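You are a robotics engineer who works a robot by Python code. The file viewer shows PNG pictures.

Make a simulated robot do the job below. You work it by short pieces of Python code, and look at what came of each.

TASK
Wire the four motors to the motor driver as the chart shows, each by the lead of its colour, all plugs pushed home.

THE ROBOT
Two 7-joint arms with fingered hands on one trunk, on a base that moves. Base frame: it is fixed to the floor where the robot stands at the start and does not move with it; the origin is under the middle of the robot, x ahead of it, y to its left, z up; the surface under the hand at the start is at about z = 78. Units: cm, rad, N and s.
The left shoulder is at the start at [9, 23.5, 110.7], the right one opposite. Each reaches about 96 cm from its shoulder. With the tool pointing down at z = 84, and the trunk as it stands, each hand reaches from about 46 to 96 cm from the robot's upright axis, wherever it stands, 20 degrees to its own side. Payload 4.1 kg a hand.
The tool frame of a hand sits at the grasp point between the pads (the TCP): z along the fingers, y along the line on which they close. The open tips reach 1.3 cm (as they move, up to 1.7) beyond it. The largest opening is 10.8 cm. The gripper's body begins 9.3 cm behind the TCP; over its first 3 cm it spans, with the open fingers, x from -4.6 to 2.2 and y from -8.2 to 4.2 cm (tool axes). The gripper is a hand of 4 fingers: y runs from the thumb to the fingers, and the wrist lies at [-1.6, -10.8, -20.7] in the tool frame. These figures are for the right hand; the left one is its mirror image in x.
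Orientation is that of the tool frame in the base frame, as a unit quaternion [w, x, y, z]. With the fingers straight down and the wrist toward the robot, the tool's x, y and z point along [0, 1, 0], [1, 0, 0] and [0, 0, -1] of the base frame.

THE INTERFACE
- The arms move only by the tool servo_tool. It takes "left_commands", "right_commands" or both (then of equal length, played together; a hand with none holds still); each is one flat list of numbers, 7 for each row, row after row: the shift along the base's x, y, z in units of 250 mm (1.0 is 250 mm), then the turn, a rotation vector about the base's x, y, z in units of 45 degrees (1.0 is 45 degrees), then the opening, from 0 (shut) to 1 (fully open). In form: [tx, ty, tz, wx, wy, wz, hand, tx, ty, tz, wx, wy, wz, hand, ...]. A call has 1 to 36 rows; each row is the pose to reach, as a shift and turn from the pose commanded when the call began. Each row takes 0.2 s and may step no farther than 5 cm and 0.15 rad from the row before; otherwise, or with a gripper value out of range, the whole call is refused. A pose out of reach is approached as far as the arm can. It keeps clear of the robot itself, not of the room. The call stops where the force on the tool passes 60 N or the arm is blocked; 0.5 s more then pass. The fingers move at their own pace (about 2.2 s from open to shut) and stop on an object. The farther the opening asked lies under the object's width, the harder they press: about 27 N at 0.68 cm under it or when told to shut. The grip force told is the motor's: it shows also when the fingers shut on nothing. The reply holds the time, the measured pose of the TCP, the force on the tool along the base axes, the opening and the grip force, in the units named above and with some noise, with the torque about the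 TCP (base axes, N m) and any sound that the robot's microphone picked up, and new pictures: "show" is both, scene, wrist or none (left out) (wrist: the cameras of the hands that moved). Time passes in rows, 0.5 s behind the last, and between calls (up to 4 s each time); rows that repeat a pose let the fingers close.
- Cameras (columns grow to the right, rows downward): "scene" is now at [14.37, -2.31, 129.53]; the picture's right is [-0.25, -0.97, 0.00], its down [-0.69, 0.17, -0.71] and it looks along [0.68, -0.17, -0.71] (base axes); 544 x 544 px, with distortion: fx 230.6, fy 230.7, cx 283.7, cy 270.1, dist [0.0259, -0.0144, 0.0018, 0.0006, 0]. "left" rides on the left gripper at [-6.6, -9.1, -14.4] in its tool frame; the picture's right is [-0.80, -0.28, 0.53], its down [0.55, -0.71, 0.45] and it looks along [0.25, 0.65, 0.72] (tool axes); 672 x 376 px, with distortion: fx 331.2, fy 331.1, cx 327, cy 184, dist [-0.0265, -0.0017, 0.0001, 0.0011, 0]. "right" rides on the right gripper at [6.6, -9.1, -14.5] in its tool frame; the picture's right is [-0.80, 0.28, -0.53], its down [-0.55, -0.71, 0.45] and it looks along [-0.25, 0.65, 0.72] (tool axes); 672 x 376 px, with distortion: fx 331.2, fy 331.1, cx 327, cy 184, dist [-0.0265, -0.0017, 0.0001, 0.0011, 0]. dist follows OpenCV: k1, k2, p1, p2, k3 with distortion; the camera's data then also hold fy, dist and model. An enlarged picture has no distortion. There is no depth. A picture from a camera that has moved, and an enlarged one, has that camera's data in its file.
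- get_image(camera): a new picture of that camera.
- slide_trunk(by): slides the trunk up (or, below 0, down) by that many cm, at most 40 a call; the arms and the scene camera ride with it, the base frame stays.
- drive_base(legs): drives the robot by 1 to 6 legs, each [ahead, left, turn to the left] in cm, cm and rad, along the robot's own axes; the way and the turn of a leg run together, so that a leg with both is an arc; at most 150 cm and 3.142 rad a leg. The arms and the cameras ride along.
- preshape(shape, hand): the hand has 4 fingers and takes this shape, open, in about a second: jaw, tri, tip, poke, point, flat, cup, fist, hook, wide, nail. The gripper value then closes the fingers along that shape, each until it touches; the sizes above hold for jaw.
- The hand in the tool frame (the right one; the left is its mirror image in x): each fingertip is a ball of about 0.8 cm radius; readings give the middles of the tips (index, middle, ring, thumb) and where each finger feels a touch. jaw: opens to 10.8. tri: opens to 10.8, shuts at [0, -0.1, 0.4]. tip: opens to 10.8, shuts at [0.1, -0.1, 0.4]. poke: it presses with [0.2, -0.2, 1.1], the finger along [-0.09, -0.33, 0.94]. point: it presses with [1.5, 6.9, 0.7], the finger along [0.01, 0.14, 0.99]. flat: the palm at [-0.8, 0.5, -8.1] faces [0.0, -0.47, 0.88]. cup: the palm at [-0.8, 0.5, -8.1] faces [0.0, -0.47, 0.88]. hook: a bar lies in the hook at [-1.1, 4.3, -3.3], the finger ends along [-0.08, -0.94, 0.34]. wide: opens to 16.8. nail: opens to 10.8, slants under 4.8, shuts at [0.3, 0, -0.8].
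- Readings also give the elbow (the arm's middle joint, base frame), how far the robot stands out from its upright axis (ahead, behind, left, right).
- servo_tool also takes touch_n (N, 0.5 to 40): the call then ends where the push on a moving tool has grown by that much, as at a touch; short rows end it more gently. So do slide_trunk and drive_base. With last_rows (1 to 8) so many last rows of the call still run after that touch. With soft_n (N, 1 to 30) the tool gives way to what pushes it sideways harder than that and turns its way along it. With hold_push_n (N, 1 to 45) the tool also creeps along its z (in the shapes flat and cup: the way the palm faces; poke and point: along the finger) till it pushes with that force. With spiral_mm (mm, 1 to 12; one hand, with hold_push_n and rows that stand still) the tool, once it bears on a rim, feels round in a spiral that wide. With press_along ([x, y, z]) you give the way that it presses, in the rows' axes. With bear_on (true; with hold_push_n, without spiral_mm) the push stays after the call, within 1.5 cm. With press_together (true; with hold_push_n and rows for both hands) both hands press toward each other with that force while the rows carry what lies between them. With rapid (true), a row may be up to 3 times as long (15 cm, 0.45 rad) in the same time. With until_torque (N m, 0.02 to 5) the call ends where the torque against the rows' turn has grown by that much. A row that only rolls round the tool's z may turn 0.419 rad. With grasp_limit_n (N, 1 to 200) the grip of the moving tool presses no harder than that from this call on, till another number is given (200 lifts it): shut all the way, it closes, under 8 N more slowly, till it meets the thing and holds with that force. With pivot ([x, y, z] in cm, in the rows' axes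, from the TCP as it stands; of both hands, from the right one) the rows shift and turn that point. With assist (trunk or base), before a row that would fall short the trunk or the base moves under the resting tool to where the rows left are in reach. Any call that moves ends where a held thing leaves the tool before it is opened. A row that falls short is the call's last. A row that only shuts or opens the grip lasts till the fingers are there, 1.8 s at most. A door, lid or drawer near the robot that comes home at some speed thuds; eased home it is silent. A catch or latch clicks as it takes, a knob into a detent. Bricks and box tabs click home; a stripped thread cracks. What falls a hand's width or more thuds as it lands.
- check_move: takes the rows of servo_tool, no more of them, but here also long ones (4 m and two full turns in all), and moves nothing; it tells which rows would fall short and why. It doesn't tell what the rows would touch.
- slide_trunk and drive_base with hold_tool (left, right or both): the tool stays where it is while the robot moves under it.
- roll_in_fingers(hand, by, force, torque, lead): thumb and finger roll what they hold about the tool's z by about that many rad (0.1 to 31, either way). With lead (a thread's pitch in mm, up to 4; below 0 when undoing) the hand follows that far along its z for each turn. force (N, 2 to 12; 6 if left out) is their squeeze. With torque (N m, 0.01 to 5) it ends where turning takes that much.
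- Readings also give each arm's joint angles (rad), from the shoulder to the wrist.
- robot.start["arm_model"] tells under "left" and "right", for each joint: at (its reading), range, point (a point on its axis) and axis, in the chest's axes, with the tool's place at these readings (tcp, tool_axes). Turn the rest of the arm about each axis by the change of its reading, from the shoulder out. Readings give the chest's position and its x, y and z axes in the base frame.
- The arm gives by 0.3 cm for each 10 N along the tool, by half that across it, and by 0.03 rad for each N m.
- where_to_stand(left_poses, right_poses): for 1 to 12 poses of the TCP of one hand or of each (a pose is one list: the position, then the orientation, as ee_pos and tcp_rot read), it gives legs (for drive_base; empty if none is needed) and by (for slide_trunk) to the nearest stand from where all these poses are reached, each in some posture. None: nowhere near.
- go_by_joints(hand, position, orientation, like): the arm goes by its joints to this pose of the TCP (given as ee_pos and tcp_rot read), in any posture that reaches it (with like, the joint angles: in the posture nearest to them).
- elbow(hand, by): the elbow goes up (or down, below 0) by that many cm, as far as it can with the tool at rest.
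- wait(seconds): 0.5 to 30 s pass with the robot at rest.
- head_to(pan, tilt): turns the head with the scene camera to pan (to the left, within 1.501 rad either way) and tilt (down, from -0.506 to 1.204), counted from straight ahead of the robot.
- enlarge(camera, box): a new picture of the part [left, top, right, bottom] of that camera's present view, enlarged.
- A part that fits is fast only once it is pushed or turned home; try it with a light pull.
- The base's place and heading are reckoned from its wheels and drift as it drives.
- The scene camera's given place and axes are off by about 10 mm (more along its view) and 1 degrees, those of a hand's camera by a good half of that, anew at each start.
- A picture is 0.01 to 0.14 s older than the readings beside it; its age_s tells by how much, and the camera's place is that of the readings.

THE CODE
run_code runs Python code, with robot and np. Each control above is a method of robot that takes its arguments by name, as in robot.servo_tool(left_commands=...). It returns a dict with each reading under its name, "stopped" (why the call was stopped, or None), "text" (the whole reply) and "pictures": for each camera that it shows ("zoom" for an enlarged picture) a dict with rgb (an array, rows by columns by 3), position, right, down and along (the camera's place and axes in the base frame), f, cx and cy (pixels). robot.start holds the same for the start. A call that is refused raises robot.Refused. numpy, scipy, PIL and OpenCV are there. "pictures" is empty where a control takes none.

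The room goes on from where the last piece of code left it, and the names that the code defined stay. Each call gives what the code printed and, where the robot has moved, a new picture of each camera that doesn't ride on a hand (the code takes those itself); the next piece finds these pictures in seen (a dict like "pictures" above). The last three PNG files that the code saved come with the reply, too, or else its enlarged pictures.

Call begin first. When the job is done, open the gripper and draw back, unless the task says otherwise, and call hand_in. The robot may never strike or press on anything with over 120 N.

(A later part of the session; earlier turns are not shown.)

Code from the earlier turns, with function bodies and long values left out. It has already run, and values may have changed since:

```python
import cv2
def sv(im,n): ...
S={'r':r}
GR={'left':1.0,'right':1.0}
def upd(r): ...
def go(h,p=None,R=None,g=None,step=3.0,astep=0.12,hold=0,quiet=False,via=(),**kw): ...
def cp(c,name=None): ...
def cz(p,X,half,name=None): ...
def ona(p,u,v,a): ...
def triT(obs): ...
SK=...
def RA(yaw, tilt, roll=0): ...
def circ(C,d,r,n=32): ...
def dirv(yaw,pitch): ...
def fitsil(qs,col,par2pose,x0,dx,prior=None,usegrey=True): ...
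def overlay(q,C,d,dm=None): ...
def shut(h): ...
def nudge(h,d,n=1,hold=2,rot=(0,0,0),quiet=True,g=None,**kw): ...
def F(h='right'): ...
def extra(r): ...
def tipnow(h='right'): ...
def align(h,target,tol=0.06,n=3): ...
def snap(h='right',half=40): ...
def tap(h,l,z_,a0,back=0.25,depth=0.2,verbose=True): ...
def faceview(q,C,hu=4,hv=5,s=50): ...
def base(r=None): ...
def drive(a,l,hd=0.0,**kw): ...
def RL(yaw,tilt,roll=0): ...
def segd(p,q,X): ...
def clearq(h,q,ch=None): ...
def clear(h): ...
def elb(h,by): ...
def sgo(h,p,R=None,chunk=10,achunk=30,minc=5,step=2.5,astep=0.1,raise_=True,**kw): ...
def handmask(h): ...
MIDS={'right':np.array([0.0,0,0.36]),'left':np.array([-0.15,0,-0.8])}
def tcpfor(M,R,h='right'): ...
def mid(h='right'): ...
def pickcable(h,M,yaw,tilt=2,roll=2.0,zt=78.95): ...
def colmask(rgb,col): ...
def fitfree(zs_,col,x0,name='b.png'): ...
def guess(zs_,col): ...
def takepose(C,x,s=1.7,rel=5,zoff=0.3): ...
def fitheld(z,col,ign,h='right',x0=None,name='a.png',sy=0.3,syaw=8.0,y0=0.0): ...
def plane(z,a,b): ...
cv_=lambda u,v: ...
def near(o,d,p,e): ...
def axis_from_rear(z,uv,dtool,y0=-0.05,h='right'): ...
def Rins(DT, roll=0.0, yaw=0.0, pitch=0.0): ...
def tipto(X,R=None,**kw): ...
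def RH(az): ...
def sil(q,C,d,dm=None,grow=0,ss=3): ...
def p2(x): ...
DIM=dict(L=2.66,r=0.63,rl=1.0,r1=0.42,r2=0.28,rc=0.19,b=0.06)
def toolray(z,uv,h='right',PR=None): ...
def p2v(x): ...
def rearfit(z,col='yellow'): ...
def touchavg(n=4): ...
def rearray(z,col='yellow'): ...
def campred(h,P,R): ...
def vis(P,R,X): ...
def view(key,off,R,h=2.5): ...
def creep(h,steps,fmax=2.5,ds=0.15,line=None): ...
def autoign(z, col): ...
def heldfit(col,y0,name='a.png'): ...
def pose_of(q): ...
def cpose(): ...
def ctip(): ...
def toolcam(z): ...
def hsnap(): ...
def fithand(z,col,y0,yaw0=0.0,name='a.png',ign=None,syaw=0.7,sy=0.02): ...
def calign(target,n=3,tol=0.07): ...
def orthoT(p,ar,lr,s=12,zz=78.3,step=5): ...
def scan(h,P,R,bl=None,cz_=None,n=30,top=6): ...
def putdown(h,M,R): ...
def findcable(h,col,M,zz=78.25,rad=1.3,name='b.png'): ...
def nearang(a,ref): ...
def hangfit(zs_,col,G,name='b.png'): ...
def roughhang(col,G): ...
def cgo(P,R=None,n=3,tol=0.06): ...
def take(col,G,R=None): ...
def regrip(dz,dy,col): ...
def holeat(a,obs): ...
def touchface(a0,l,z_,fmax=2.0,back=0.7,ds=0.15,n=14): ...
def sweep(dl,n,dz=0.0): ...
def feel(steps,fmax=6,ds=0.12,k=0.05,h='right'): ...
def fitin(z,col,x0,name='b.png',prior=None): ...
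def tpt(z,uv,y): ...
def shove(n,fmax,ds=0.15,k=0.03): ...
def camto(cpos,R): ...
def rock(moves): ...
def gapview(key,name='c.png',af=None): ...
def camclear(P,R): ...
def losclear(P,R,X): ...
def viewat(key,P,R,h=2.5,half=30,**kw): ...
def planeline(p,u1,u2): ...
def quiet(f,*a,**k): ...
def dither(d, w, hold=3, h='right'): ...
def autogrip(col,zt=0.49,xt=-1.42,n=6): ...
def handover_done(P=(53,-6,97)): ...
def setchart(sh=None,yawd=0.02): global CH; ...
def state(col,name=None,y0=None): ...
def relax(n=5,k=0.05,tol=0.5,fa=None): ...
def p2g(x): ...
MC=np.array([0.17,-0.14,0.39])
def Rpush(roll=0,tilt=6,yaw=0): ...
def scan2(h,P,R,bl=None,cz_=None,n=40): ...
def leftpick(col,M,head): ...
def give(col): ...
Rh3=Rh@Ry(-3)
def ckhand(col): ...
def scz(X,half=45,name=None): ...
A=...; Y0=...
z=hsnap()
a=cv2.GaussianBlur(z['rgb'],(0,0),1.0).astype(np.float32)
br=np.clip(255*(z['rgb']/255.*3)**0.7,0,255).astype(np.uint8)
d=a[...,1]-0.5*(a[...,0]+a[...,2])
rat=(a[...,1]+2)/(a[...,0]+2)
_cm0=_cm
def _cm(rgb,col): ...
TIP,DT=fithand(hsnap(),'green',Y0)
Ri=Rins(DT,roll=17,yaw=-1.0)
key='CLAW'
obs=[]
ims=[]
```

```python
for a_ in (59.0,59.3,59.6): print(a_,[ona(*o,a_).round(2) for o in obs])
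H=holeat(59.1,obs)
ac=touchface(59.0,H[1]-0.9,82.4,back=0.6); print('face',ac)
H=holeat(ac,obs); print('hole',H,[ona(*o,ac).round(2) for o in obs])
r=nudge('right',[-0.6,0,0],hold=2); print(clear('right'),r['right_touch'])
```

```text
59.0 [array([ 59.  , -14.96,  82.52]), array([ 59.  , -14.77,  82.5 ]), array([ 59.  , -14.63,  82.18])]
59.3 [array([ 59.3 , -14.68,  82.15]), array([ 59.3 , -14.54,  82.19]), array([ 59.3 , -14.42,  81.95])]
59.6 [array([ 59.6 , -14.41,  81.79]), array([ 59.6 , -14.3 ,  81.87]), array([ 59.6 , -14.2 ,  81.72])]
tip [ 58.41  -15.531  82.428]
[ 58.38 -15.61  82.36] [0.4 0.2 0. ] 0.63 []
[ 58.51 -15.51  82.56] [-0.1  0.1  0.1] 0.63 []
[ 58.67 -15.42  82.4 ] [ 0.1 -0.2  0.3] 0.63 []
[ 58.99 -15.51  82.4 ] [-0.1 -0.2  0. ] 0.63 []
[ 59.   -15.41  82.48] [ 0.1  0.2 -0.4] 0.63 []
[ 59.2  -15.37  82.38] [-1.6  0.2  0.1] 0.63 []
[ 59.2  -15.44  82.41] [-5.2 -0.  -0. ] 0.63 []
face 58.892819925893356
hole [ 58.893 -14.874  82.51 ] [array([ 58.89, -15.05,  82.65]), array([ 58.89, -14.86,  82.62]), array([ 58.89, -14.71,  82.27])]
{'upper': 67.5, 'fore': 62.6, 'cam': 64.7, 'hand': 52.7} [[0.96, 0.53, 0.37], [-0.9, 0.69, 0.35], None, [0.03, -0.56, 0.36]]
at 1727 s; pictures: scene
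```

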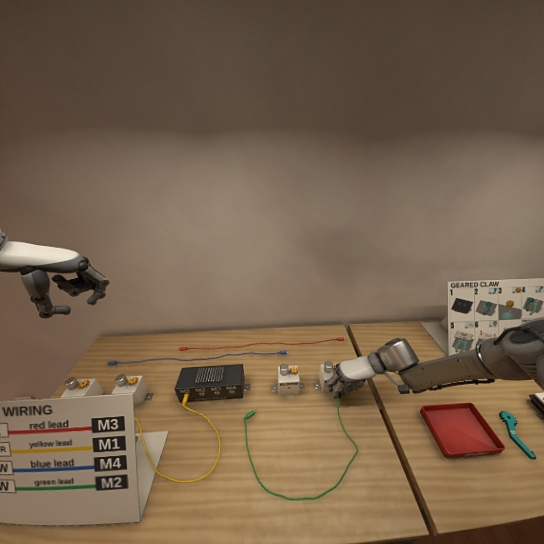

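```python
def creepin(H,fmax=2.5,back=0.5,ds=0.12,n=12):
    go('right',np.array([H[0]-back-0.15,H[1],H[2]])-Ri@TIP,Ri,step=0.6,hold=1,quiet=True,touch_n=3); calign([H[0]-back,H[1],H[2]])
    e=np.zeros(3)
    for i in range(n):
        r=nudge('right',[ds,e[1],e[2]],hold=3); f=F(); t=ctip(); tc=r.get('right_touch')
        print(t.round(2),f.round(1),tc and tc[2],extra(r))
        e=np.clip(0.5*(np.array(H)-t),-0.08,0.08) if t[0]<H[0]-0.1 else np.zeros(3)
        if r['stopped'] or -f[0]>fmax: break
AF=59.13; H=np.array([AF,-14.68,82.27]); SK['CLAW']=H.copy()
go('right',g=0.0,hold=2,grasp_limit_n=10,quiet=True)
creepin(H); state('green',name='a.png')
```

```text
tip [ 58.59  -14.682  82.297]
[ 58.82 -14.63  82.43] [-0.3  0.   0. ] None []
[ 58.86 -14.53  82.27] [ 0.2  0.2 -0.3] None []
[ 59.19 -14.54  82.37] [0.1 0.2 0.1] None []
[ 59.23 -14.75  82.32] [-0.8 -0.1  0.3] None []
[ 59.34 -14.8   82.49] [-2.6 -0.1  1.1] None []
tip [ 59.26 -14.82  82.6 ] yaw/pitch [-0.9  0.9] tooltip [-2.46  0.03  0.33] F [-2.6 -0.1  1.1] g 9.9 [0.45, 0.28, None, 0.3] []
at 1737 s; pictures: scene, a.png
```

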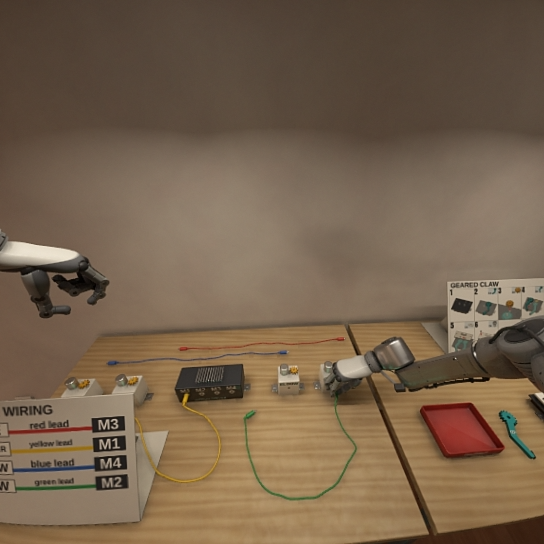

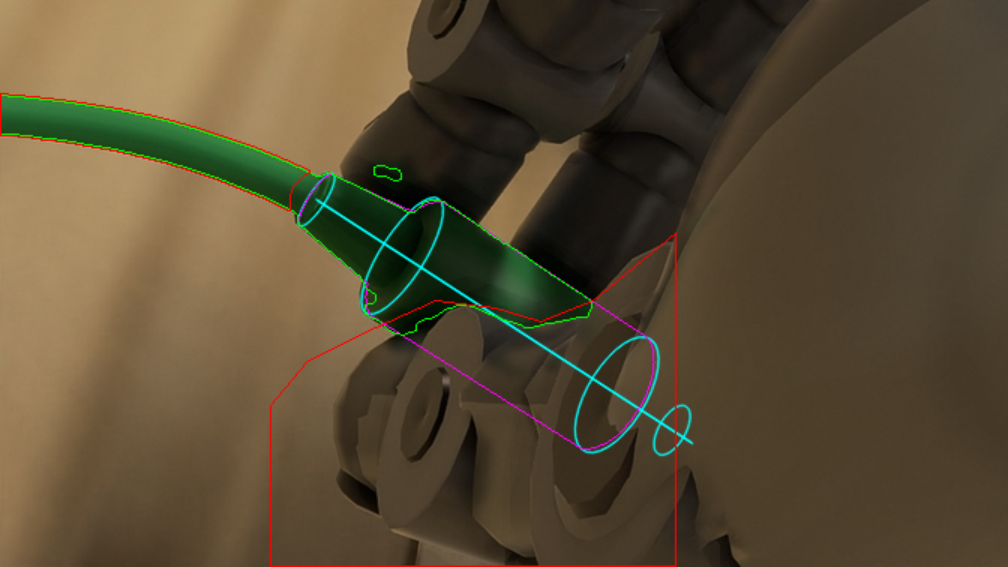

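```python
r=nudge('right',[0,0,0.08],hold=3); print(ctip().round(2),F().round(1))
for i in range(7):
    feel(1,fmax=12,ds=0.12,k=0.05); st=state('green',name='a.png')
    if st is None or -F()[0]>8.0 or S['r']['right_touch'][2]: break
```

```text
[ 59.32 -14.83  82.49] [-1.1 -0.2  1.3]
[ 59.38 -14.86  82.51] [-2.4  0.4  0.9] 0.67 10.1 [0.33, 0.3, None, 0.26] []
tip [ 59.3  -14.88  82.62] yaw/pitch [-1.   0.9] tooltip [-2.45  0.02  0.33] F [-2.4  0.4  0.9] g 10.1 [0.33, 0.3, None, 0.26] []
[ 59.35 -14.87  82.52] [-3.1 -0.7  0.2] 0.66 10.6 [0.32, 0.28, None, 0.35] []
tip [ 59.27 -14.86  82.5 ] yaw/pitch [-0.2 -1.9] tooltip [-2.44  0.02  0.46] F [-3.1 -0.7  0.2] g 10.6 [0.32, 0.28, None, 0.35] []
[ 59.38 -14.74  82.52] [-4.5 -0.4 -0. ] 0.67 9.7 [0.31, 0.32, None, 0.32] []
tip [ 59.29 -14.76  82.52] yaw/pitch [-1. -1.] tooltip [-2.44 -0.    0.43] F [-4.5 -0.4 -0. ] g 9.7 [0.31, 0.32, None, 0.32] []
[ 59.57 -14.68  82.52] [-5.5 -0.5  0.2] 0.67 9.8 [0.27, 0.32, None, 0.31] []
tip [ 59.46 -14.64  82.47] yaw/pitch [ 0.3 -2.5] tooltip [-2.41  0.03  0.5 ] F [-5.5 -0.5  0.2] g 9.8 [0.27, 0.32, None, 0.31] []
[ 59.61 -14.62  82.53] [-6.3 -0.8  0.1] 0.71 9.8 [0.27, 0.29, None, 0.35] []
tip [ 59.5  -14.6   82.48] yaw/pitch [ 0.1 -2.1] tooltip [-2.42  0.02  0.49] F [-6.3 -0.8  0.1] g 9.8 [0.27, 0.29, None, 0.35] []
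[ 59.69 -14.73  82.5 ] [-8.3  0.2  0.6] 0.78 9.7 [0.29, 0.37, None, 0.19] []
tip [ 59.53 -14.66  82.48] yaw/pitch [ 1.3 -2.2] tooltip [-2.37  0.07  0.48] F [-8.3  0.2  0.6] g 9.7 [0.29, 0.37, None, 0.19] []
at 1746 s; pictures: scene, a.png
```

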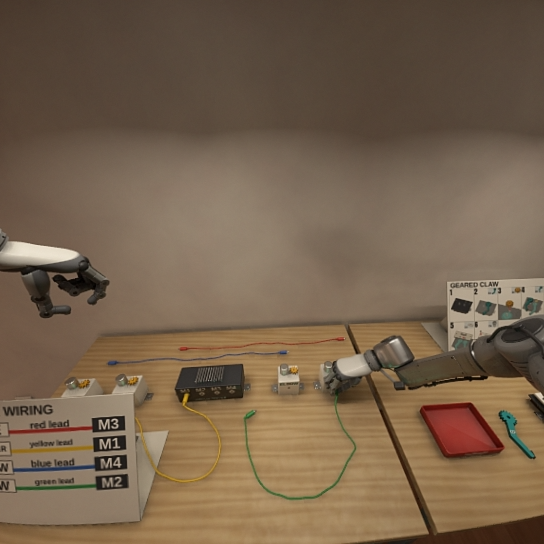

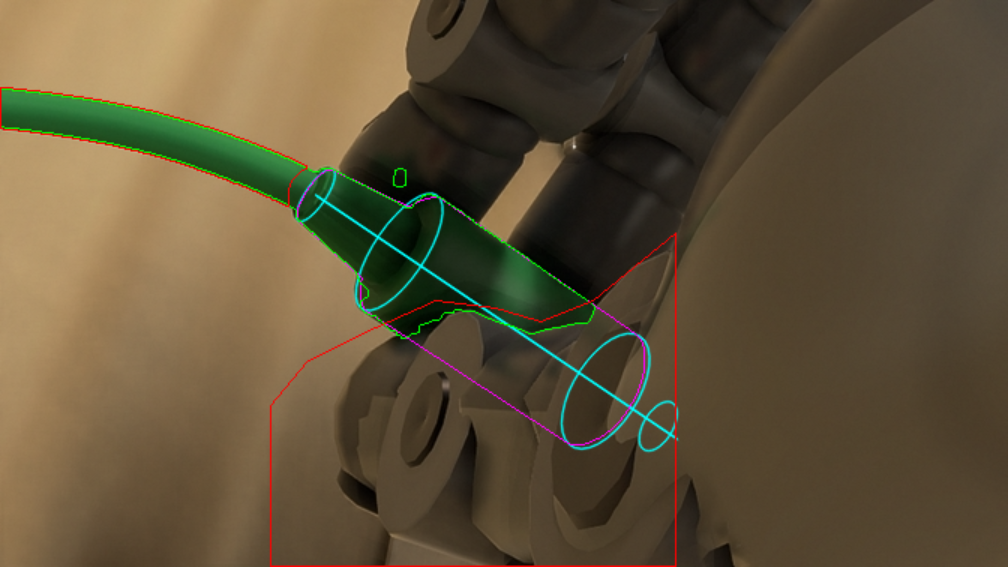

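```python
r=nudge('right',[0.06,0,-0.08],hold=3); st=state('green')
def deeper(col,n=2,lim=9.5):
    for i in range(n):
        feel(1,fmax=12,ds=0.12,k=0.03); st=state(col,name='a.png')
        if st is None or -F()[0]>lim: break
def pulltest(col):
    for i in range(8):
        r=nudge('right',[-0.13,0,0],hold=3); print(ctip().round(2),F().round(1))
        if F()[0]>1.0: break
    return state(col,name='a.png')
deeper('green'); st=pulltest('green')
```

```text
tip [ 59.58 -14.76  82.51] yaw/pitch [-0.8  1.1] tooltip [-2.36  0.02  0.3 ] F [-9.4 -0.6  0.8] g 10.2 [0.3, 0.32, None, 0.19] []
[ 59.84 -14.68  82.3 ] [-9.8  0.4  0.1] 0.74 9.7 [0.31, 0.29, None, 0.15] []
tip [ 59.66 -14.72  82.41] yaw/pitch [-1.1  0.6] tooltip [-2.35  0.01  0.32] F [-9.8  0.4  0.1] g 9.7 [0.31, 0.29, None, 0.15] []
[ 59.85 -14.7   82.28] [-8.1  0.2  0.5]
[ 59.83 -14.68  82.32] [-4.9  0.1  0.3]
[ 59.75 -14.89  82.36] [-2.   0.8  0. ]
[ 59.71 -14.91  82.37] [ 1.1  1.5 -0.1]
tip [ 59.62 -14.93  82.47] yaw/pitch [-1.   1.1] tooltip [-2.44  0.02  0.33] F [ 1.1  1.5 -0.1] g 10.0 [0.35, 0.33, None, 0.3] []
at 1754 s; pictures: scene, a.png
```

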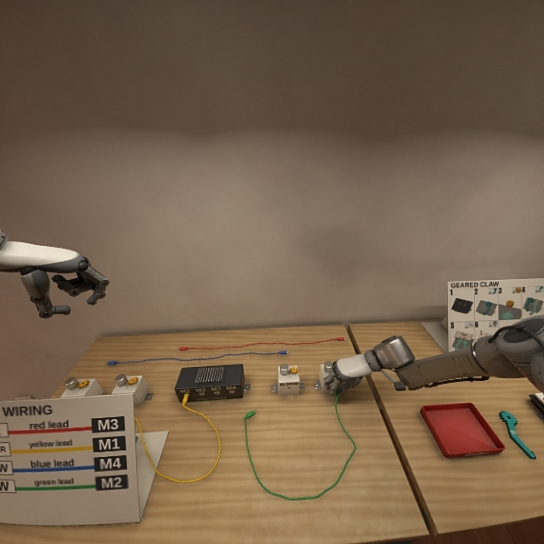

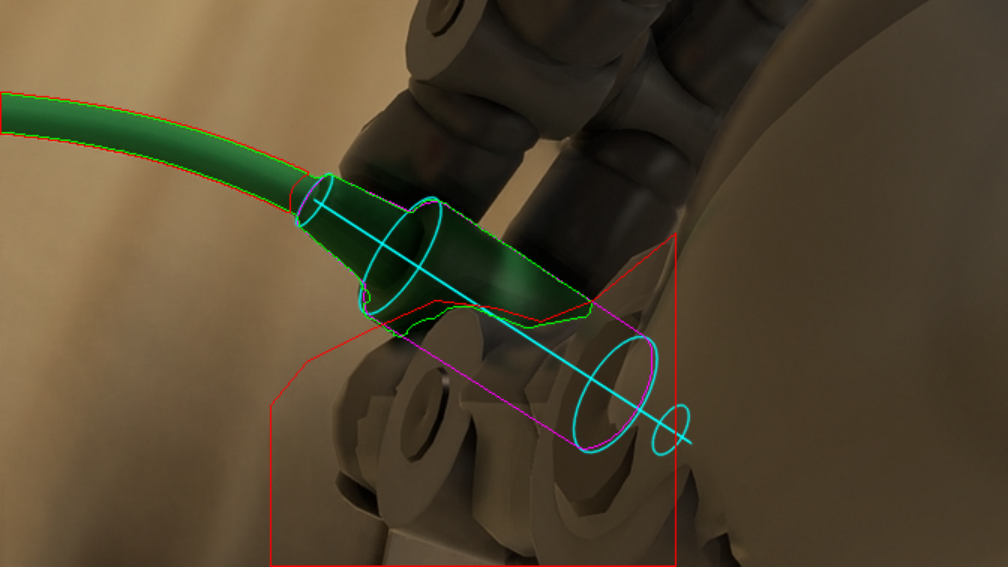

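```python
def letgo():
    r=nudge('right',[0.08,np.clip(0.05*F()[1],-.1,.1),0],hold=3); print(F().round(1))
    go('right',g=0.22,hold=3,quiet=True)
    r=nudge('right',[-0.3,-0.4,3.0],n=4,hold=1,touch_n=3)
def totip():
    r=upd(robot.preshape(shape='tip',hand='right')); GR['right']=1.0
    go('right',g=0.0,hold=8,grasp_limit_n=25,quiet=True)
def p2g(x): return np.array(x[:3]),dirv(x[3],x[4]),DIM
def rearviews(col,Fr,name='a.png'):
    # Fr: guess of the body's front
    Fr=np.array(Fr,float); zs=[]
    for off,Rv in (([-3,-12,9],RA(75,0,0)),([-3,2.5,11],RA(75,0,-15))):
        r=sgo('right',Fr+off,Rv,hold=1,chunk=15,touch_n=5); upd(robot.wait(seconds=0.5))
        zs.append(cz(cp('right'),Fr+[-1.6,0,0],34))
    x,e=fitsil(zs,col,p2g,list(Fr)+[-1,0],[.03,.03,.03,1,1],usegrey=False,prior=lambda x:[(x[3]+1)/4,x[4]/4,(x[2]-Fr[2])/0.1]); print('front',x,e)
    sv(np.vstack([overlay(z,*p2g(x)) for z in zs]),name); RE=x[:3]-3.66*dirv(x[3],x[4]); print('rear',RE); return x,RE
letgo()
r=sgo('right',[53,-18,97],RA(85,0,0),touch_n=4)
totip()
xF,RE=rearviews('green',[58.72,-14.75,82.42])
```

```text
[ 0.7  0.2 -0. ]
right [ 52.94 -17.94  96.94] [85.   0.3  0.3] elb [ 34. -43. 142.] q [ 1.57  1.16 -2.36  1.75 -0.04  0.43  1.11] {'upper': 70.4, 'fore': 60.3, 'cam': 62.9, 'hand': 51.3} []
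right [ 55.75 -26.9   91.54] [75.1  0.1 -0. ] elb [ 32. -46. 136.] q [ 1.32  1.22 -2.2   1.53 -0.02  0.5   1.08] {'upper': 70.6, 'fore': 68.1, 'cam': 69.7, 'hand': 60.8} []
right [ 55.93 -12.26  93.58] [74.9 15.   0. ] elb [ 42. -32. 144.] q [ 1.72  0.82 -2.54  1.7  -0.04  0.19  1.53] {'upper': 66.8, 'fore': 49.0, 'cam': 51.0, 'hand': 44.3} []
front [ 58.666 -14.736  82.45    2.209  -2.292] 9.332097755019504
rear [ 55.012 -14.877  82.597]
at 1784 s; pictures: scene, a.png
```

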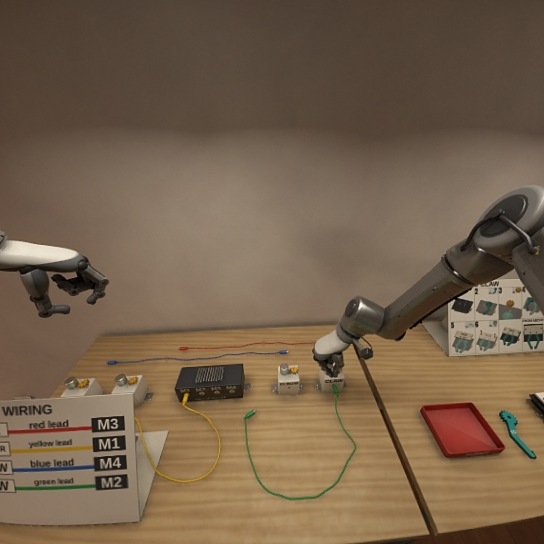

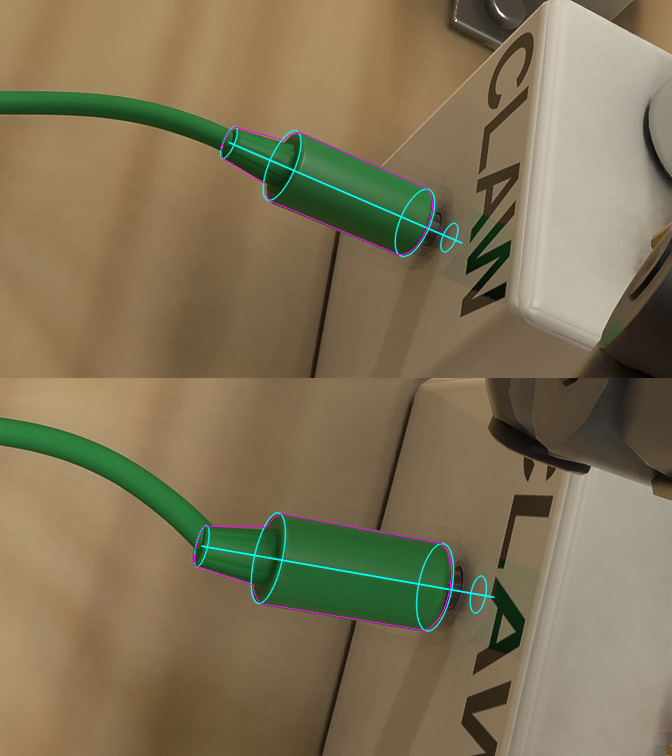

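```python
def heard(r): return any('snap' in l for l in extra(r))
def pushhome(RE,Rp,approach=True,fmax=8.5):
    P1=np.array(RE)+[-1.3,0,0]-Rp@MC
    if approach: r=sgo('right',P1+[0,0,4],Rp,touch_n=4,step=1.5)
    r=go('right',P1,Rp,step=0.4,touch_n=2.5,hold=2,quiet=True)
    if r['stopped']: return False
    cgo(P1); ok=False
    for i in range(14):
        r=nudge('right',[0.15,0,0],hold=2); f=F(); print(cpose()[0].round(2),f.round(1),extra(r)); ok|=heard(r)
        if -f[0]>fmax or r['stopped'] or ok: break
    return ok
def rockhome(moves=((0.08,0.13,0),(0.08,0,-0.13),(0.08,-0.2,0),(0.08,0,0.22),(0.08,0.15,0)),fl=13):
    for m in moves:
        m=np.array(m,float)
        if -F()[0]>fl-2: m[0]=0
        r=nudge('right',m,hold=2); print(m,cpose()[0].round(2),F().round(1),extra(r))
        if heard(r): return True
        if r['stopped'] or np.linalg.norm(F())>fl+4: break
    return False
Rp=Rpush(15,5,-1)
ok=pushhome([RE[0],xF[1]+0.1,xF[2]-0.1],Rp)
if not ok and -F()[0]>5: ok=rockhome()
print(ok); sv(snap('right',60)['rgb'],'a.png')
```

```text
right [ 53.91 -14.58  86.55] [ 89.2 -14.9  -4.9] elb [ 32. -44. 126.] q [ 1.    1.07 -1.84  1.5  -0.03  0.55  0.8 ] {'upper': 69.1, 'fore': 60.4, 'cam': 62.9, 'hand': 50.4} []
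at [ 53.863 -14.583  82.761] want [ 53.848 -14.607  82.776]
[ 53.88 -14.62  82.72] [-0.1 -0.5  0. ] []
[ 53.97 -14.62  82.71] [-0.3 -0.  -0.2] []
[ 54.38 -14.7   82.73] [-0.4 -0.5  0.4] []
[ 54.29 -14.71  82.56] [-0.3 -0.2 -0.1] []
[ 54.62 -14.54  82.75] [-0.6 -0.3 -0.1] []
[ 54.65 -14.65  82.7 ] [-1.7 -0.1 -0.2] []
[ 54.78 -14.56  82.67] [-3.2  0.   0. ] []
[ 54.82 -14.54  82.64] [-4.2 -0.  -0.2] []
[ 54.81 -14.54  82.57] [-7.  -0.2  0.1] []
[ 54.88 -14.68  82.59] [-9.4  0.1  0.1] []
[0.08 0.13 0.  ] [ 55.1  -14.45  82.49] [-8.5  0.1  0.3] []
[ 0.08  0.   -0.13] [ 55.26 -14.31  82.57] [-7.5  0.3 -0.1] []
[ 0.08 -0.2   0.  ] [ 55.18 -14.63  82.54] [-8.2  0.1 -0.3] ['heard: snap']
True
at 1807 s; pictures: scene, a.png
```

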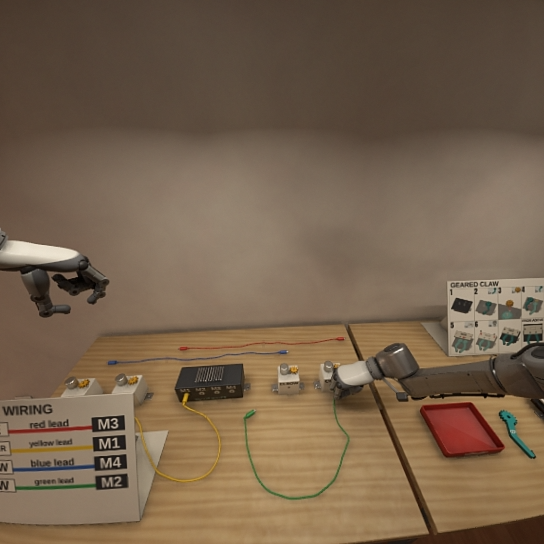

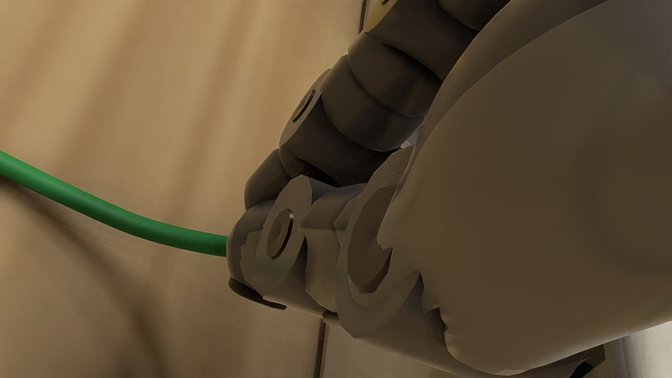

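```python
def finish():
    shove(3,11,ds=0.12,k=0)
    r=nudge('right',[-1.2,0,0],n=3,hold=1); r=nudge('right',[-0.3,0,4],n=4,hold=0,touch_n=4)
def flushview(Fr,name='c.png'):
    Fr=np.array(Fr,float); Rv=RA(90,0,-15); r=sgo('right',camto([Fr[0]-2.0,Fr[1]-8.4,107],Rv),Rv,hold=1,chunk=15,touch_n=5)
    return cz(cp('right'),Fr+[-1.2,0,0],31,name)
finish(); flushview([59.1,-14.73,82.4])
scan('left',np.array([46,12.5,78.1]),RL(-85,2,2),top=3,n=20)
scan('left',np.array([46,6,78.1]),RL(-60,2,2),top=3,n=20)
```

```text
[ 55.33 -14.66  82.53] [-8.8  0.2 -0.2] 0.0 24.8 None []
[ 55.4 -14.7  82.3] [-11.8   0.6  -0. ] 0.0 25.0 None []
right [ 63.88 -18.07  91.01] [90.1 14.8  0.4] elb [ 42. -33. 136.] q [ 1.5   0.82 -2.33  1.2  -0.27  0.66  1.38] {'upper': 66.1, 'fore': 56.0, 'cam': 59.3, 'hand': 51.7} []
4.7 m 0.49 [ 0.12  0.09 -0.39  1.77  0.7  -1.44 -1.  ] elb [13. 33. 96.] cam 13.4 hand 8.8
3.6 m 0.02 [ 1.48  0.38 -2.5   1.43 -1.77 -0.35 -2.98] elb [ 45.  34. 130.] cam 13.4 hand 8.8
2.6 m 0.15 [ 1.42  0.47 -2.33  1.45 -2.03 -0.21 -2.85] elb [ 45.  37. 129.] cam 13.4 hand 8.8
-0.7 m 0.67 [ 1.03  0.7  -1.9   1.48 -0.97  0.15  1.92] elb [ 38.  49. 120.] cam 13.4 hand 8.8
13.6 m 0.21 [-0.01 -0.19 -0.4   1.75  0.23 -1.26 -0.72] elb [ 8. 23. 96.] cam 24.7 hand 16.7
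5.6 m 0.0 [ 1.26  0.47 -1.94  1.67 -2.86  0.49 -1.85] elb [ 43.  38. 124.] cam 24.8 hand 16.7
5.4 m 0.0 [ 0.48  0.49 -0.95  1.59 -2.41  0.79  3.  ] elb [ 26.  46. 104.] cam 24.7 hand 16.7
3.6 m 0.21 [ 1.09  0.55 -1.72  1.63 -2.65  0.5  -2.28] elb [ 41.  43. 119.] cam 24.7 hand 16.6
at 1818 s; pictures: scene, c.png
```

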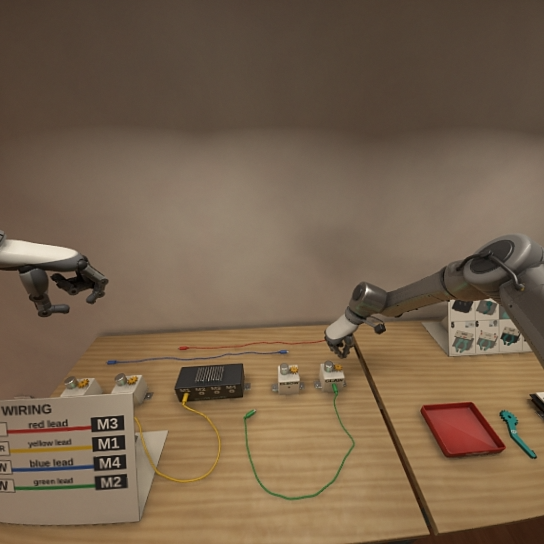

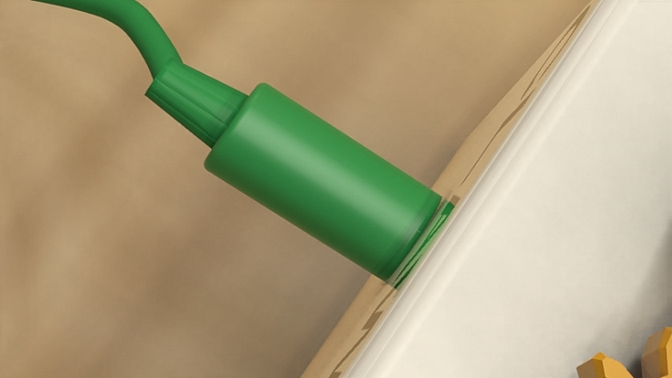

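```python
r=sgo('right',[58,-16,100],RA(90,0,0),chunk=15)
def tonail():
    r=upd(robot.preshape(shape='nail',hand='right')); GR['right']=1.0; MIDS['right']=np.array([.15,0,-.8])
    r=go('right',g=0.18,hold=1,quiet=True,grasp_limit_n=5)
def totri():
    r=upd(robot.preshape(shape='tri',hand='right')); GR['right']=1.0; MIDS['right']=np.array([0,0,0.3])
    r=go('right',g=0.25,hold=1,quiet=True,grasp_limit_n=6)
tonail()
r=sgo('right',[53,11,95],RA(90,0,0),chunk=15)
p=cp('right','a.png'); sv(orthoT(p,[34,58],[2,26],s=25,step=2),'b.png')
```

```text
right [ 57.71 -16.   100.32] [90.1  0.5 -0.3] elb [ 36. -42. 140.] q [ 1.5   1.12 -2.1   1.55 -0.35  0.66  1.39] {'upper': 69.6, 'fore': 59.4, 'cam': 61.9, 'hand': 49.9} []
right [52.94 10.81 94.84] [90.1  0.2 -0. ] elb [ 45. -25. 137.] q [ 1.58  0.6  -2.15  1.6  -0.31  0.21  1.72] {'upper': 61.5, 'fore': 31.7, 'cam': 34.6, 'hand': 22.6} []
at 1827 s; pictures: scene, a.png, b.png
```

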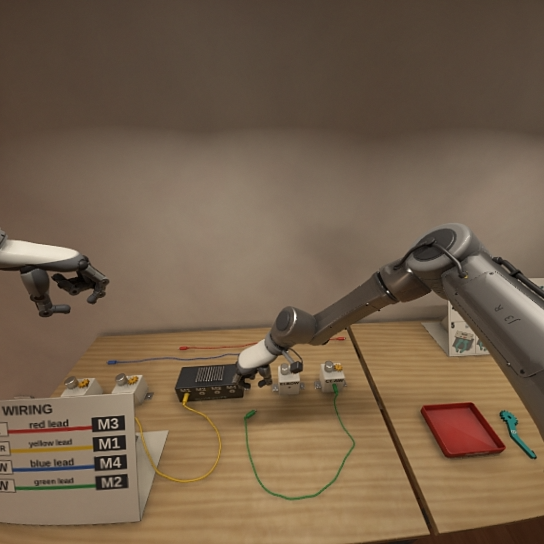

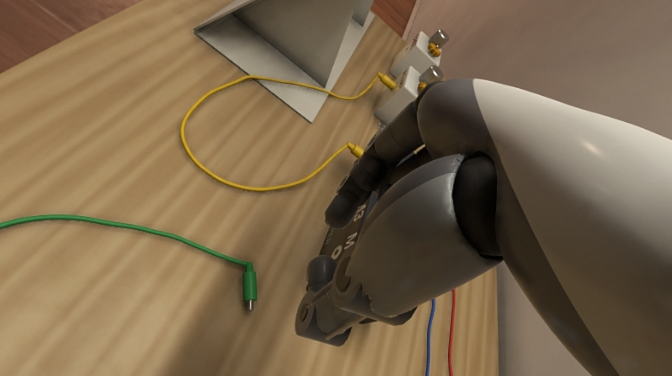

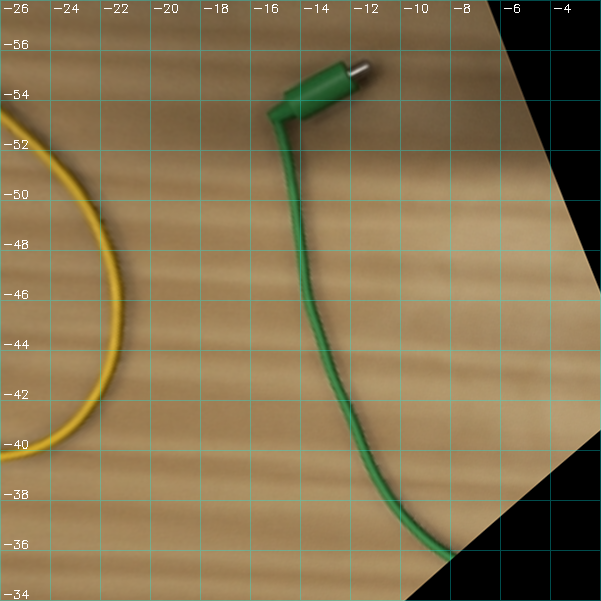

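```python
def rightpick(col,M,ref=90):
    c,ang=findcable('right',col,M,name=None); yaw=nearang(ang+90,ref)
    r=sgo('right',[c[0],c[1],87],RA(yaw,2,1),chunk=15,touch_n=5)
    if r['stopped'] or r.get('halt'): raise RuntimeError('stopped')
    c,ang=findcable('right',col,c,name='b.png'); yaw=nearang(ang+90,ref); print('yaw',yaw)
    quiet(pickcable,'right',c,yaw,roll=1.0); print(mid('right'),clear('right'))
    r=nudge('right',[0,0,5],n=6,hold=1); cp('right','a.png'); return RA(yaw,2,1)
R=rightpick('green',[45.3,13.6])
r=sgo('right',[44,10,90],R,step=1.5)
r=sgo('right',[46,0,90],R,step=1.5); cp('right','c.png')
```

```text
cable at [45.339 13.462] dir -162.9 width 0.39
right [45.37 13.62 87.2 ] [106.9  -1.3  -2. ] elb [ 45. -22. 129.] q [ 1.41  0.49 -2.12  1.57 -0.43  0.23  1.51] {'upper': 57.1, 'fore': 26.9, 'cam': 33.9, 'hand': 19.3} []
cable at [45.304 13.618] dir -163.2 width 0.4
yaw 106.80999763884418
[45.258 13.711 79.124] {'upper': 53.3, 'fore': 26.6, 'cam': 33.1, 'hand': 20.0}
right [44.01  9.94 90.15] [106.9  -0.8  -2.1] elb [ 44. -26. 133.] q [ 1.47  0.59 -2.16  1.72 -0.44  0.19  1.51] {'upper': 61.0, 'fore': 30.7, 'cam': 37.8, 'hand': 22.7} []
right [46.07  0.09 90.03] [106.5  -1.1  -2.1] elb [ 41. -34. 133.] q [ 1.39  0.82 -2.12  1.73 -0.47  0.32  1.36] {'upper': 66.0, 'fore': 40.6, 'cam': 47.2, 'hand': 32.6} []
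at 1847 s; pictures: scene, b.png, a.png, c.png
```

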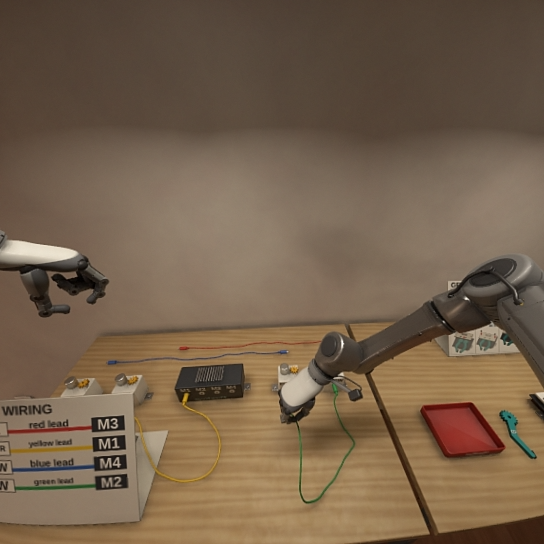

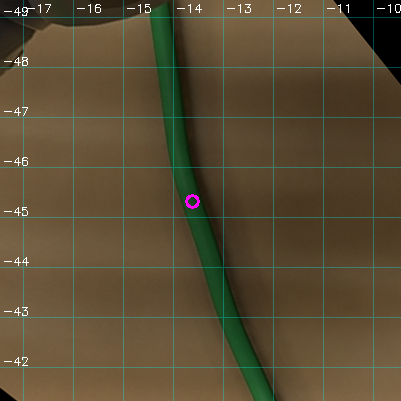

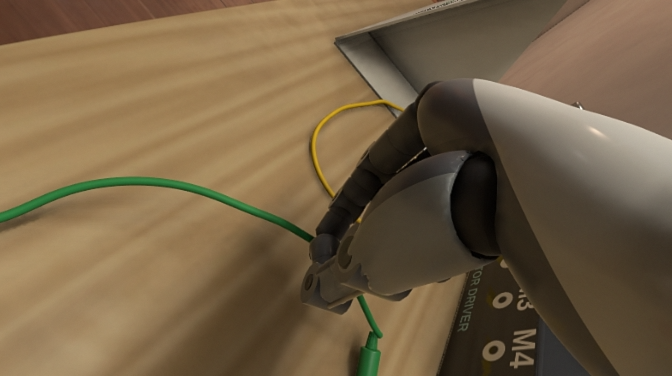

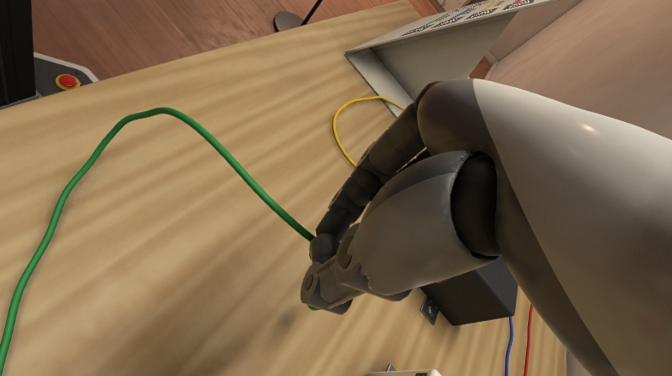

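```python
R=RA(85,2,1)
r=go('right',[45.5,-0.5,85],R,step=1.2,quiet=True)
putdown('right',[42.5,-1],R)
def rightaway():
    r=sgo('right',[46,-20,100],RA(85,0,0),chunk=25,step=3.5)
    r=sgo('right',[46,-38,106],RA(90,0,0),chunk=25,step=3.5); totri()
rightaway()
r=sgo('left',[54,3,99],RL(-95,0),chunk=20,step=3.5)
p=cp('left','a.png'); sv(orthoT(p,[34,58],[-12,12],s=25,step=2),'b.png')
```

```text
stopped: stopped in row 7 (right hand): the force on the tool changed by as much as was asked; the commanded pose now lies on the row's line, as far along as the tool got t 1852.7
  right P [42.65 -0.92 78.31] ypr [85.  -1.1 -1.8] F [-0.1 -0.2  0.9] Tq [-0.   -0.02 -0.03] w 0.01 g 5.0 elb [ 38. -36. 122.]
  >> right joints allow a turn about the tool's z of: [2.793, -4.887]
  >> stopped in row 7 (right hand): the force on the tool changed by as much as was asked; the commanded pose now lies on the row's line, as far along as the tool got
right [ 46.14 -19.96  99.92] [85.2  0.1 -0. ] elb [ 28. -48. 142.] q [ 1.52  1.38 -2.24  1.92 -0.43  0.44  1.38] {'upper': 72.2, 'fore': 62.4, 'cam': 65.8, 'hand': 52.9} []
right [ 46.11 -38.07 105.96] [90.1 -0.4 -0. ] elb [ 19. -52. 144.] q [ 1.47  1.65 -2.13  1.61 -0.44  1.    1.13] {'upper': 74.6, 'fore': 81.5, 'cam': 85.3, 'hand': 71.5} []
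left [53.9   2.88 98.87] [-95.1  -0.4   0.2] elb [ 44.  41. 135.] q [ 1.51  0.63 -1.9   1.5  -0.72  0.48  2.  ] {'upper': 23.3, 'fore': 17.4, 'cam': 23.8, 'hand': 24.6} []
at 1870 s; pictures: scene, a.png, b.png
```

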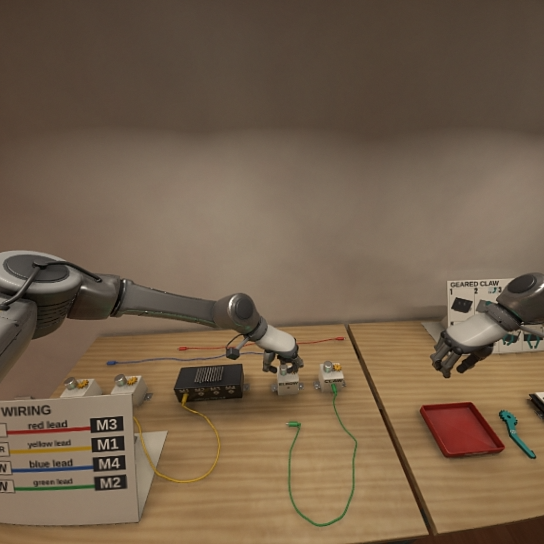

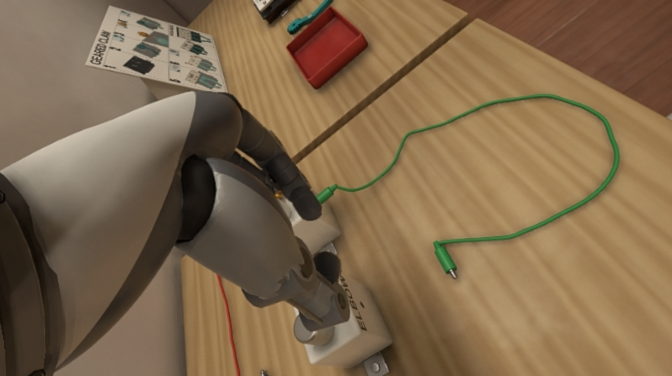

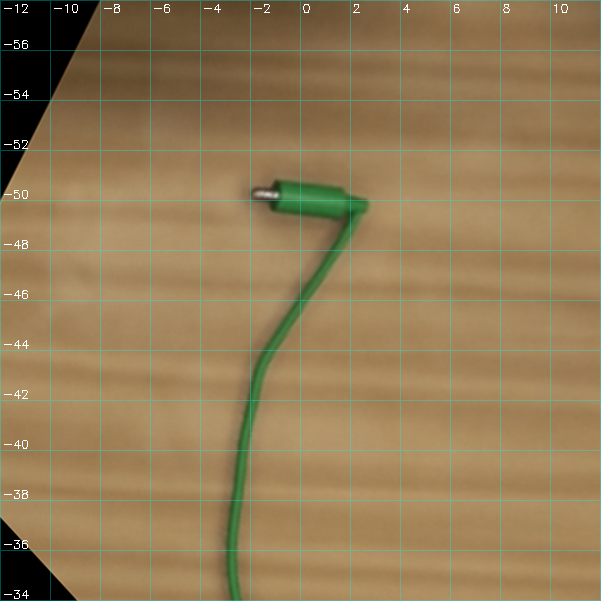

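```python
leftpick('green',[45.9,0.1],-34)
```

```text
cable at [45.852  0.024] dir 146.1 width 0.39
left [45.88  0.16 86.2 ] [-123.9   -1.6    2.3] elb [ 43.  37. 123.] q [ 1.25  0.44 -1.85  1.32 -0.79  0.65  1.5 ] {'upper': 12.0, 'fore': 9.2, 'cam': 22.3, 'hand': 24.1} []
cable at [45.829 -0.015] dir 145.7 width 0.41
yaw -124.3322425992431
[45.767 -0.037 78.873] {'upper': 7.2, 'fore': 5.5, 'cam': 22.7, 'hand': 24.9}
at 1887 s; pictures: scene, b.png, a.png
```

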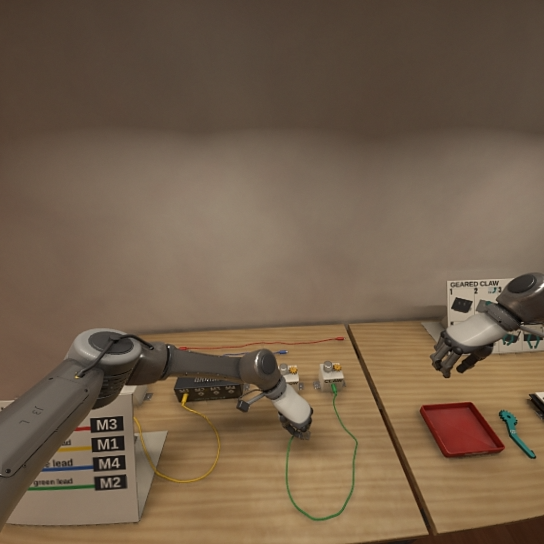

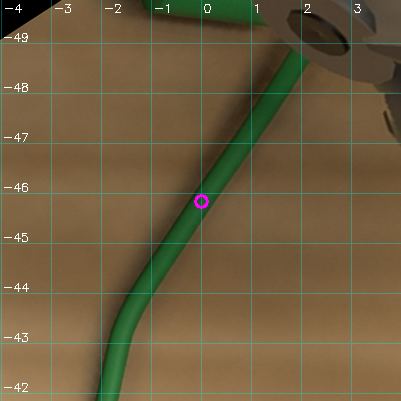

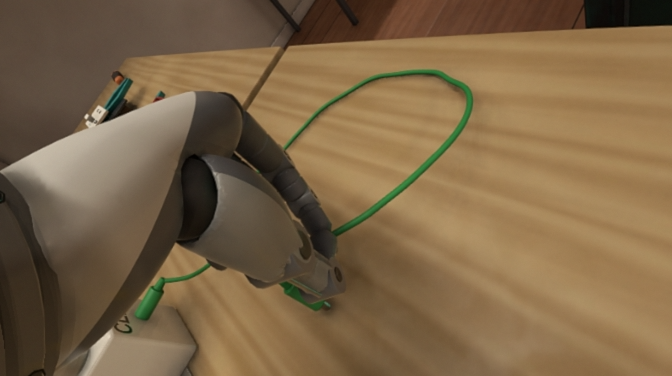

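```python
G=give('green')
```

```text
left [41.9   0.07 98.41] [-95.4 -16.8   6.2] elb [ 42.  46. 131.] q [ 1.35  0.73 -1.9   1.9  -0.82  0.    1.92] {'upper': 19.3, 'fore': 12.4, 'cam': 24.8, 'hand': 19.5} []
right [ 46.18 -15.99  95.1 ] [ 0.3 -0.1 90.2] elb [ 24. -50. 123.] q [ 0.73  1.2  -1.87  1.85  1.17  1.    1.3 ] {'upper': 71.2, 'fore': 66.9, 'cam': 67.7, 'hand': 57.0} []
right [44.89 -6.92 91.96] [-0.1  0.  89.8] elb [ 25. -46. 119.] q [ 0.67  1.04 -1.8   1.9   1.34  0.9   1.05] {'upper': 69.8, 'fore': 57.8, 'cam': 58.5, 'hand': 48.0} []
hang [46.025 -0.471 93.723] 4.7
at 1902 s; pictures: scene, b.png, a.png
```

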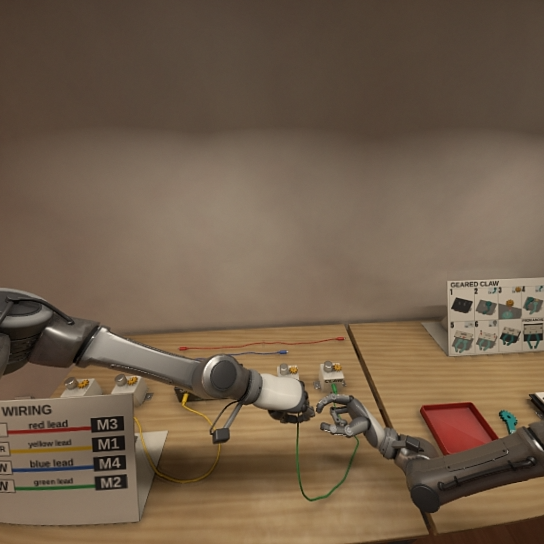

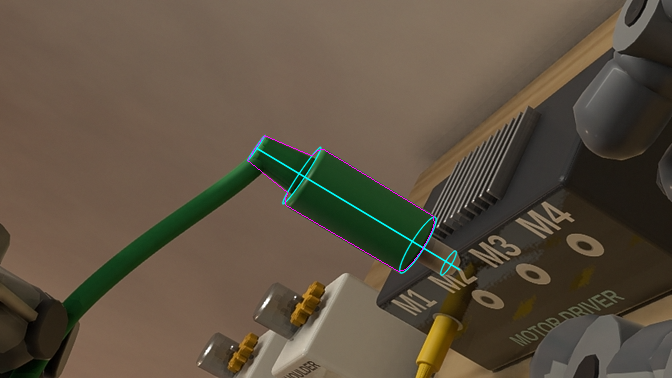

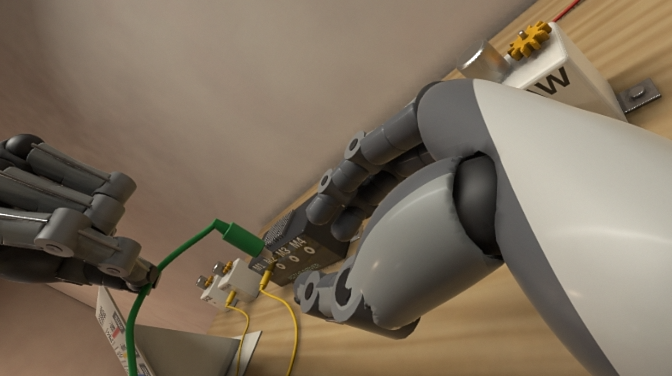

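```python
def goodgrip(col,zt=0.15,xt=-1.45,tries=3):
    for i in range(tries):
        A=autogrip(col,zt=zt,xt=xt)
        if A is None: return None
        A=touchavg(4)
        if np.isnan(A).any():
            print('missed'); return None
        m=(A[0,2]+A[1,2])/4+A[2,2]/2; print('mean z',round(m,3))
        if 0.285<m<0.385: return A
        zt+=(0.335-m)*1.2
    return A
FR=np.array([-1.45,-0.1,0.35])
G,Pg=take('green',G,R=Rh3)
A=goodgrip('green')
```

```text
hang [46.059 -0.335 93.626] 10.1
hang [45.996 -0.418 93.673] 6.9
hang [45.996 -0.503 93.679] 7.2
at [46.22  -0.685 95.113] want [46.159 -0.608 95.093]
size [-1.29 -0.16  0.11] plane [-1.32 -0.11  0.12]
size [-1.37 -0.17 -0.09] plane [-1.41 -0.11 -0.06]
size [-1.37 -0.13  0.15] plane [-1.38 -0.11  0.1 ]
touch idx/mid/thumb [[1.04, 0.48, 0.08], [-0.92, 0.41, 0.19], [0.01, -0.8, 0.21]] w 0.79 g 6.0
touch idx/mid/thumb [[0.95, 0.52, 0.2], [-0.9, 0.4, 0.23], [-0.0, -0.81, 0.2]] w 0.8 g 6.1
mean z 0.209
size [-1.35 -0.18  0.07] plane [-1.39 -0.11  0.11]
size [-1.48 -0.15  0.31] plane [-1.51 -0.11  0.3 ]
touch idx/mid/thumb [[0.9, 0.35, 0.31], [-0.89, 0.27, 0.27], [-0.09, -0.89, 0.17]] w 0.87 g 6.3
touch idx/mid/thumb [[0.89, 0.38, 0.29], [-0.91, 0.26, 0.24], [-0.1, -0.92, 0.19]] w 0.83 g 6.6
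mean z 0.228
size [-1.51 -0.09  0.4 ] plane [-1.5  -0.11  0.3 ]
size [-1.56 -0.08  0.61] plane [-1.55 -0.11  0.5 ]
size [-1.46 -0.06  0.53] plane [-1.42 -0.11  0.37]
size [-1.54  0.13  0.98] plane [-1.4  -0.11  0.51]
size [-1.59  0.28  1.28] plane [-1.36 -0.11  0.57]
size [-1.52 -0.13  0.31] plane [-1.54 -0.11  0.27]
touch idx/mid/thumb [[0.96, 0.41, 0.34], [-0.88, 0.5, 0.41], [0.0, -0.8, 0.27]] w 0.73 g 5.7
touch idx/mid/thumb [[1.01, 0.4, 0.27], [-0.89, 0.49, 0.4], [0.03, -0.82, 0.3]] w 0.69 g 6.2
mean z 0.314
at 1955 s; pictures: scene, a.png
```

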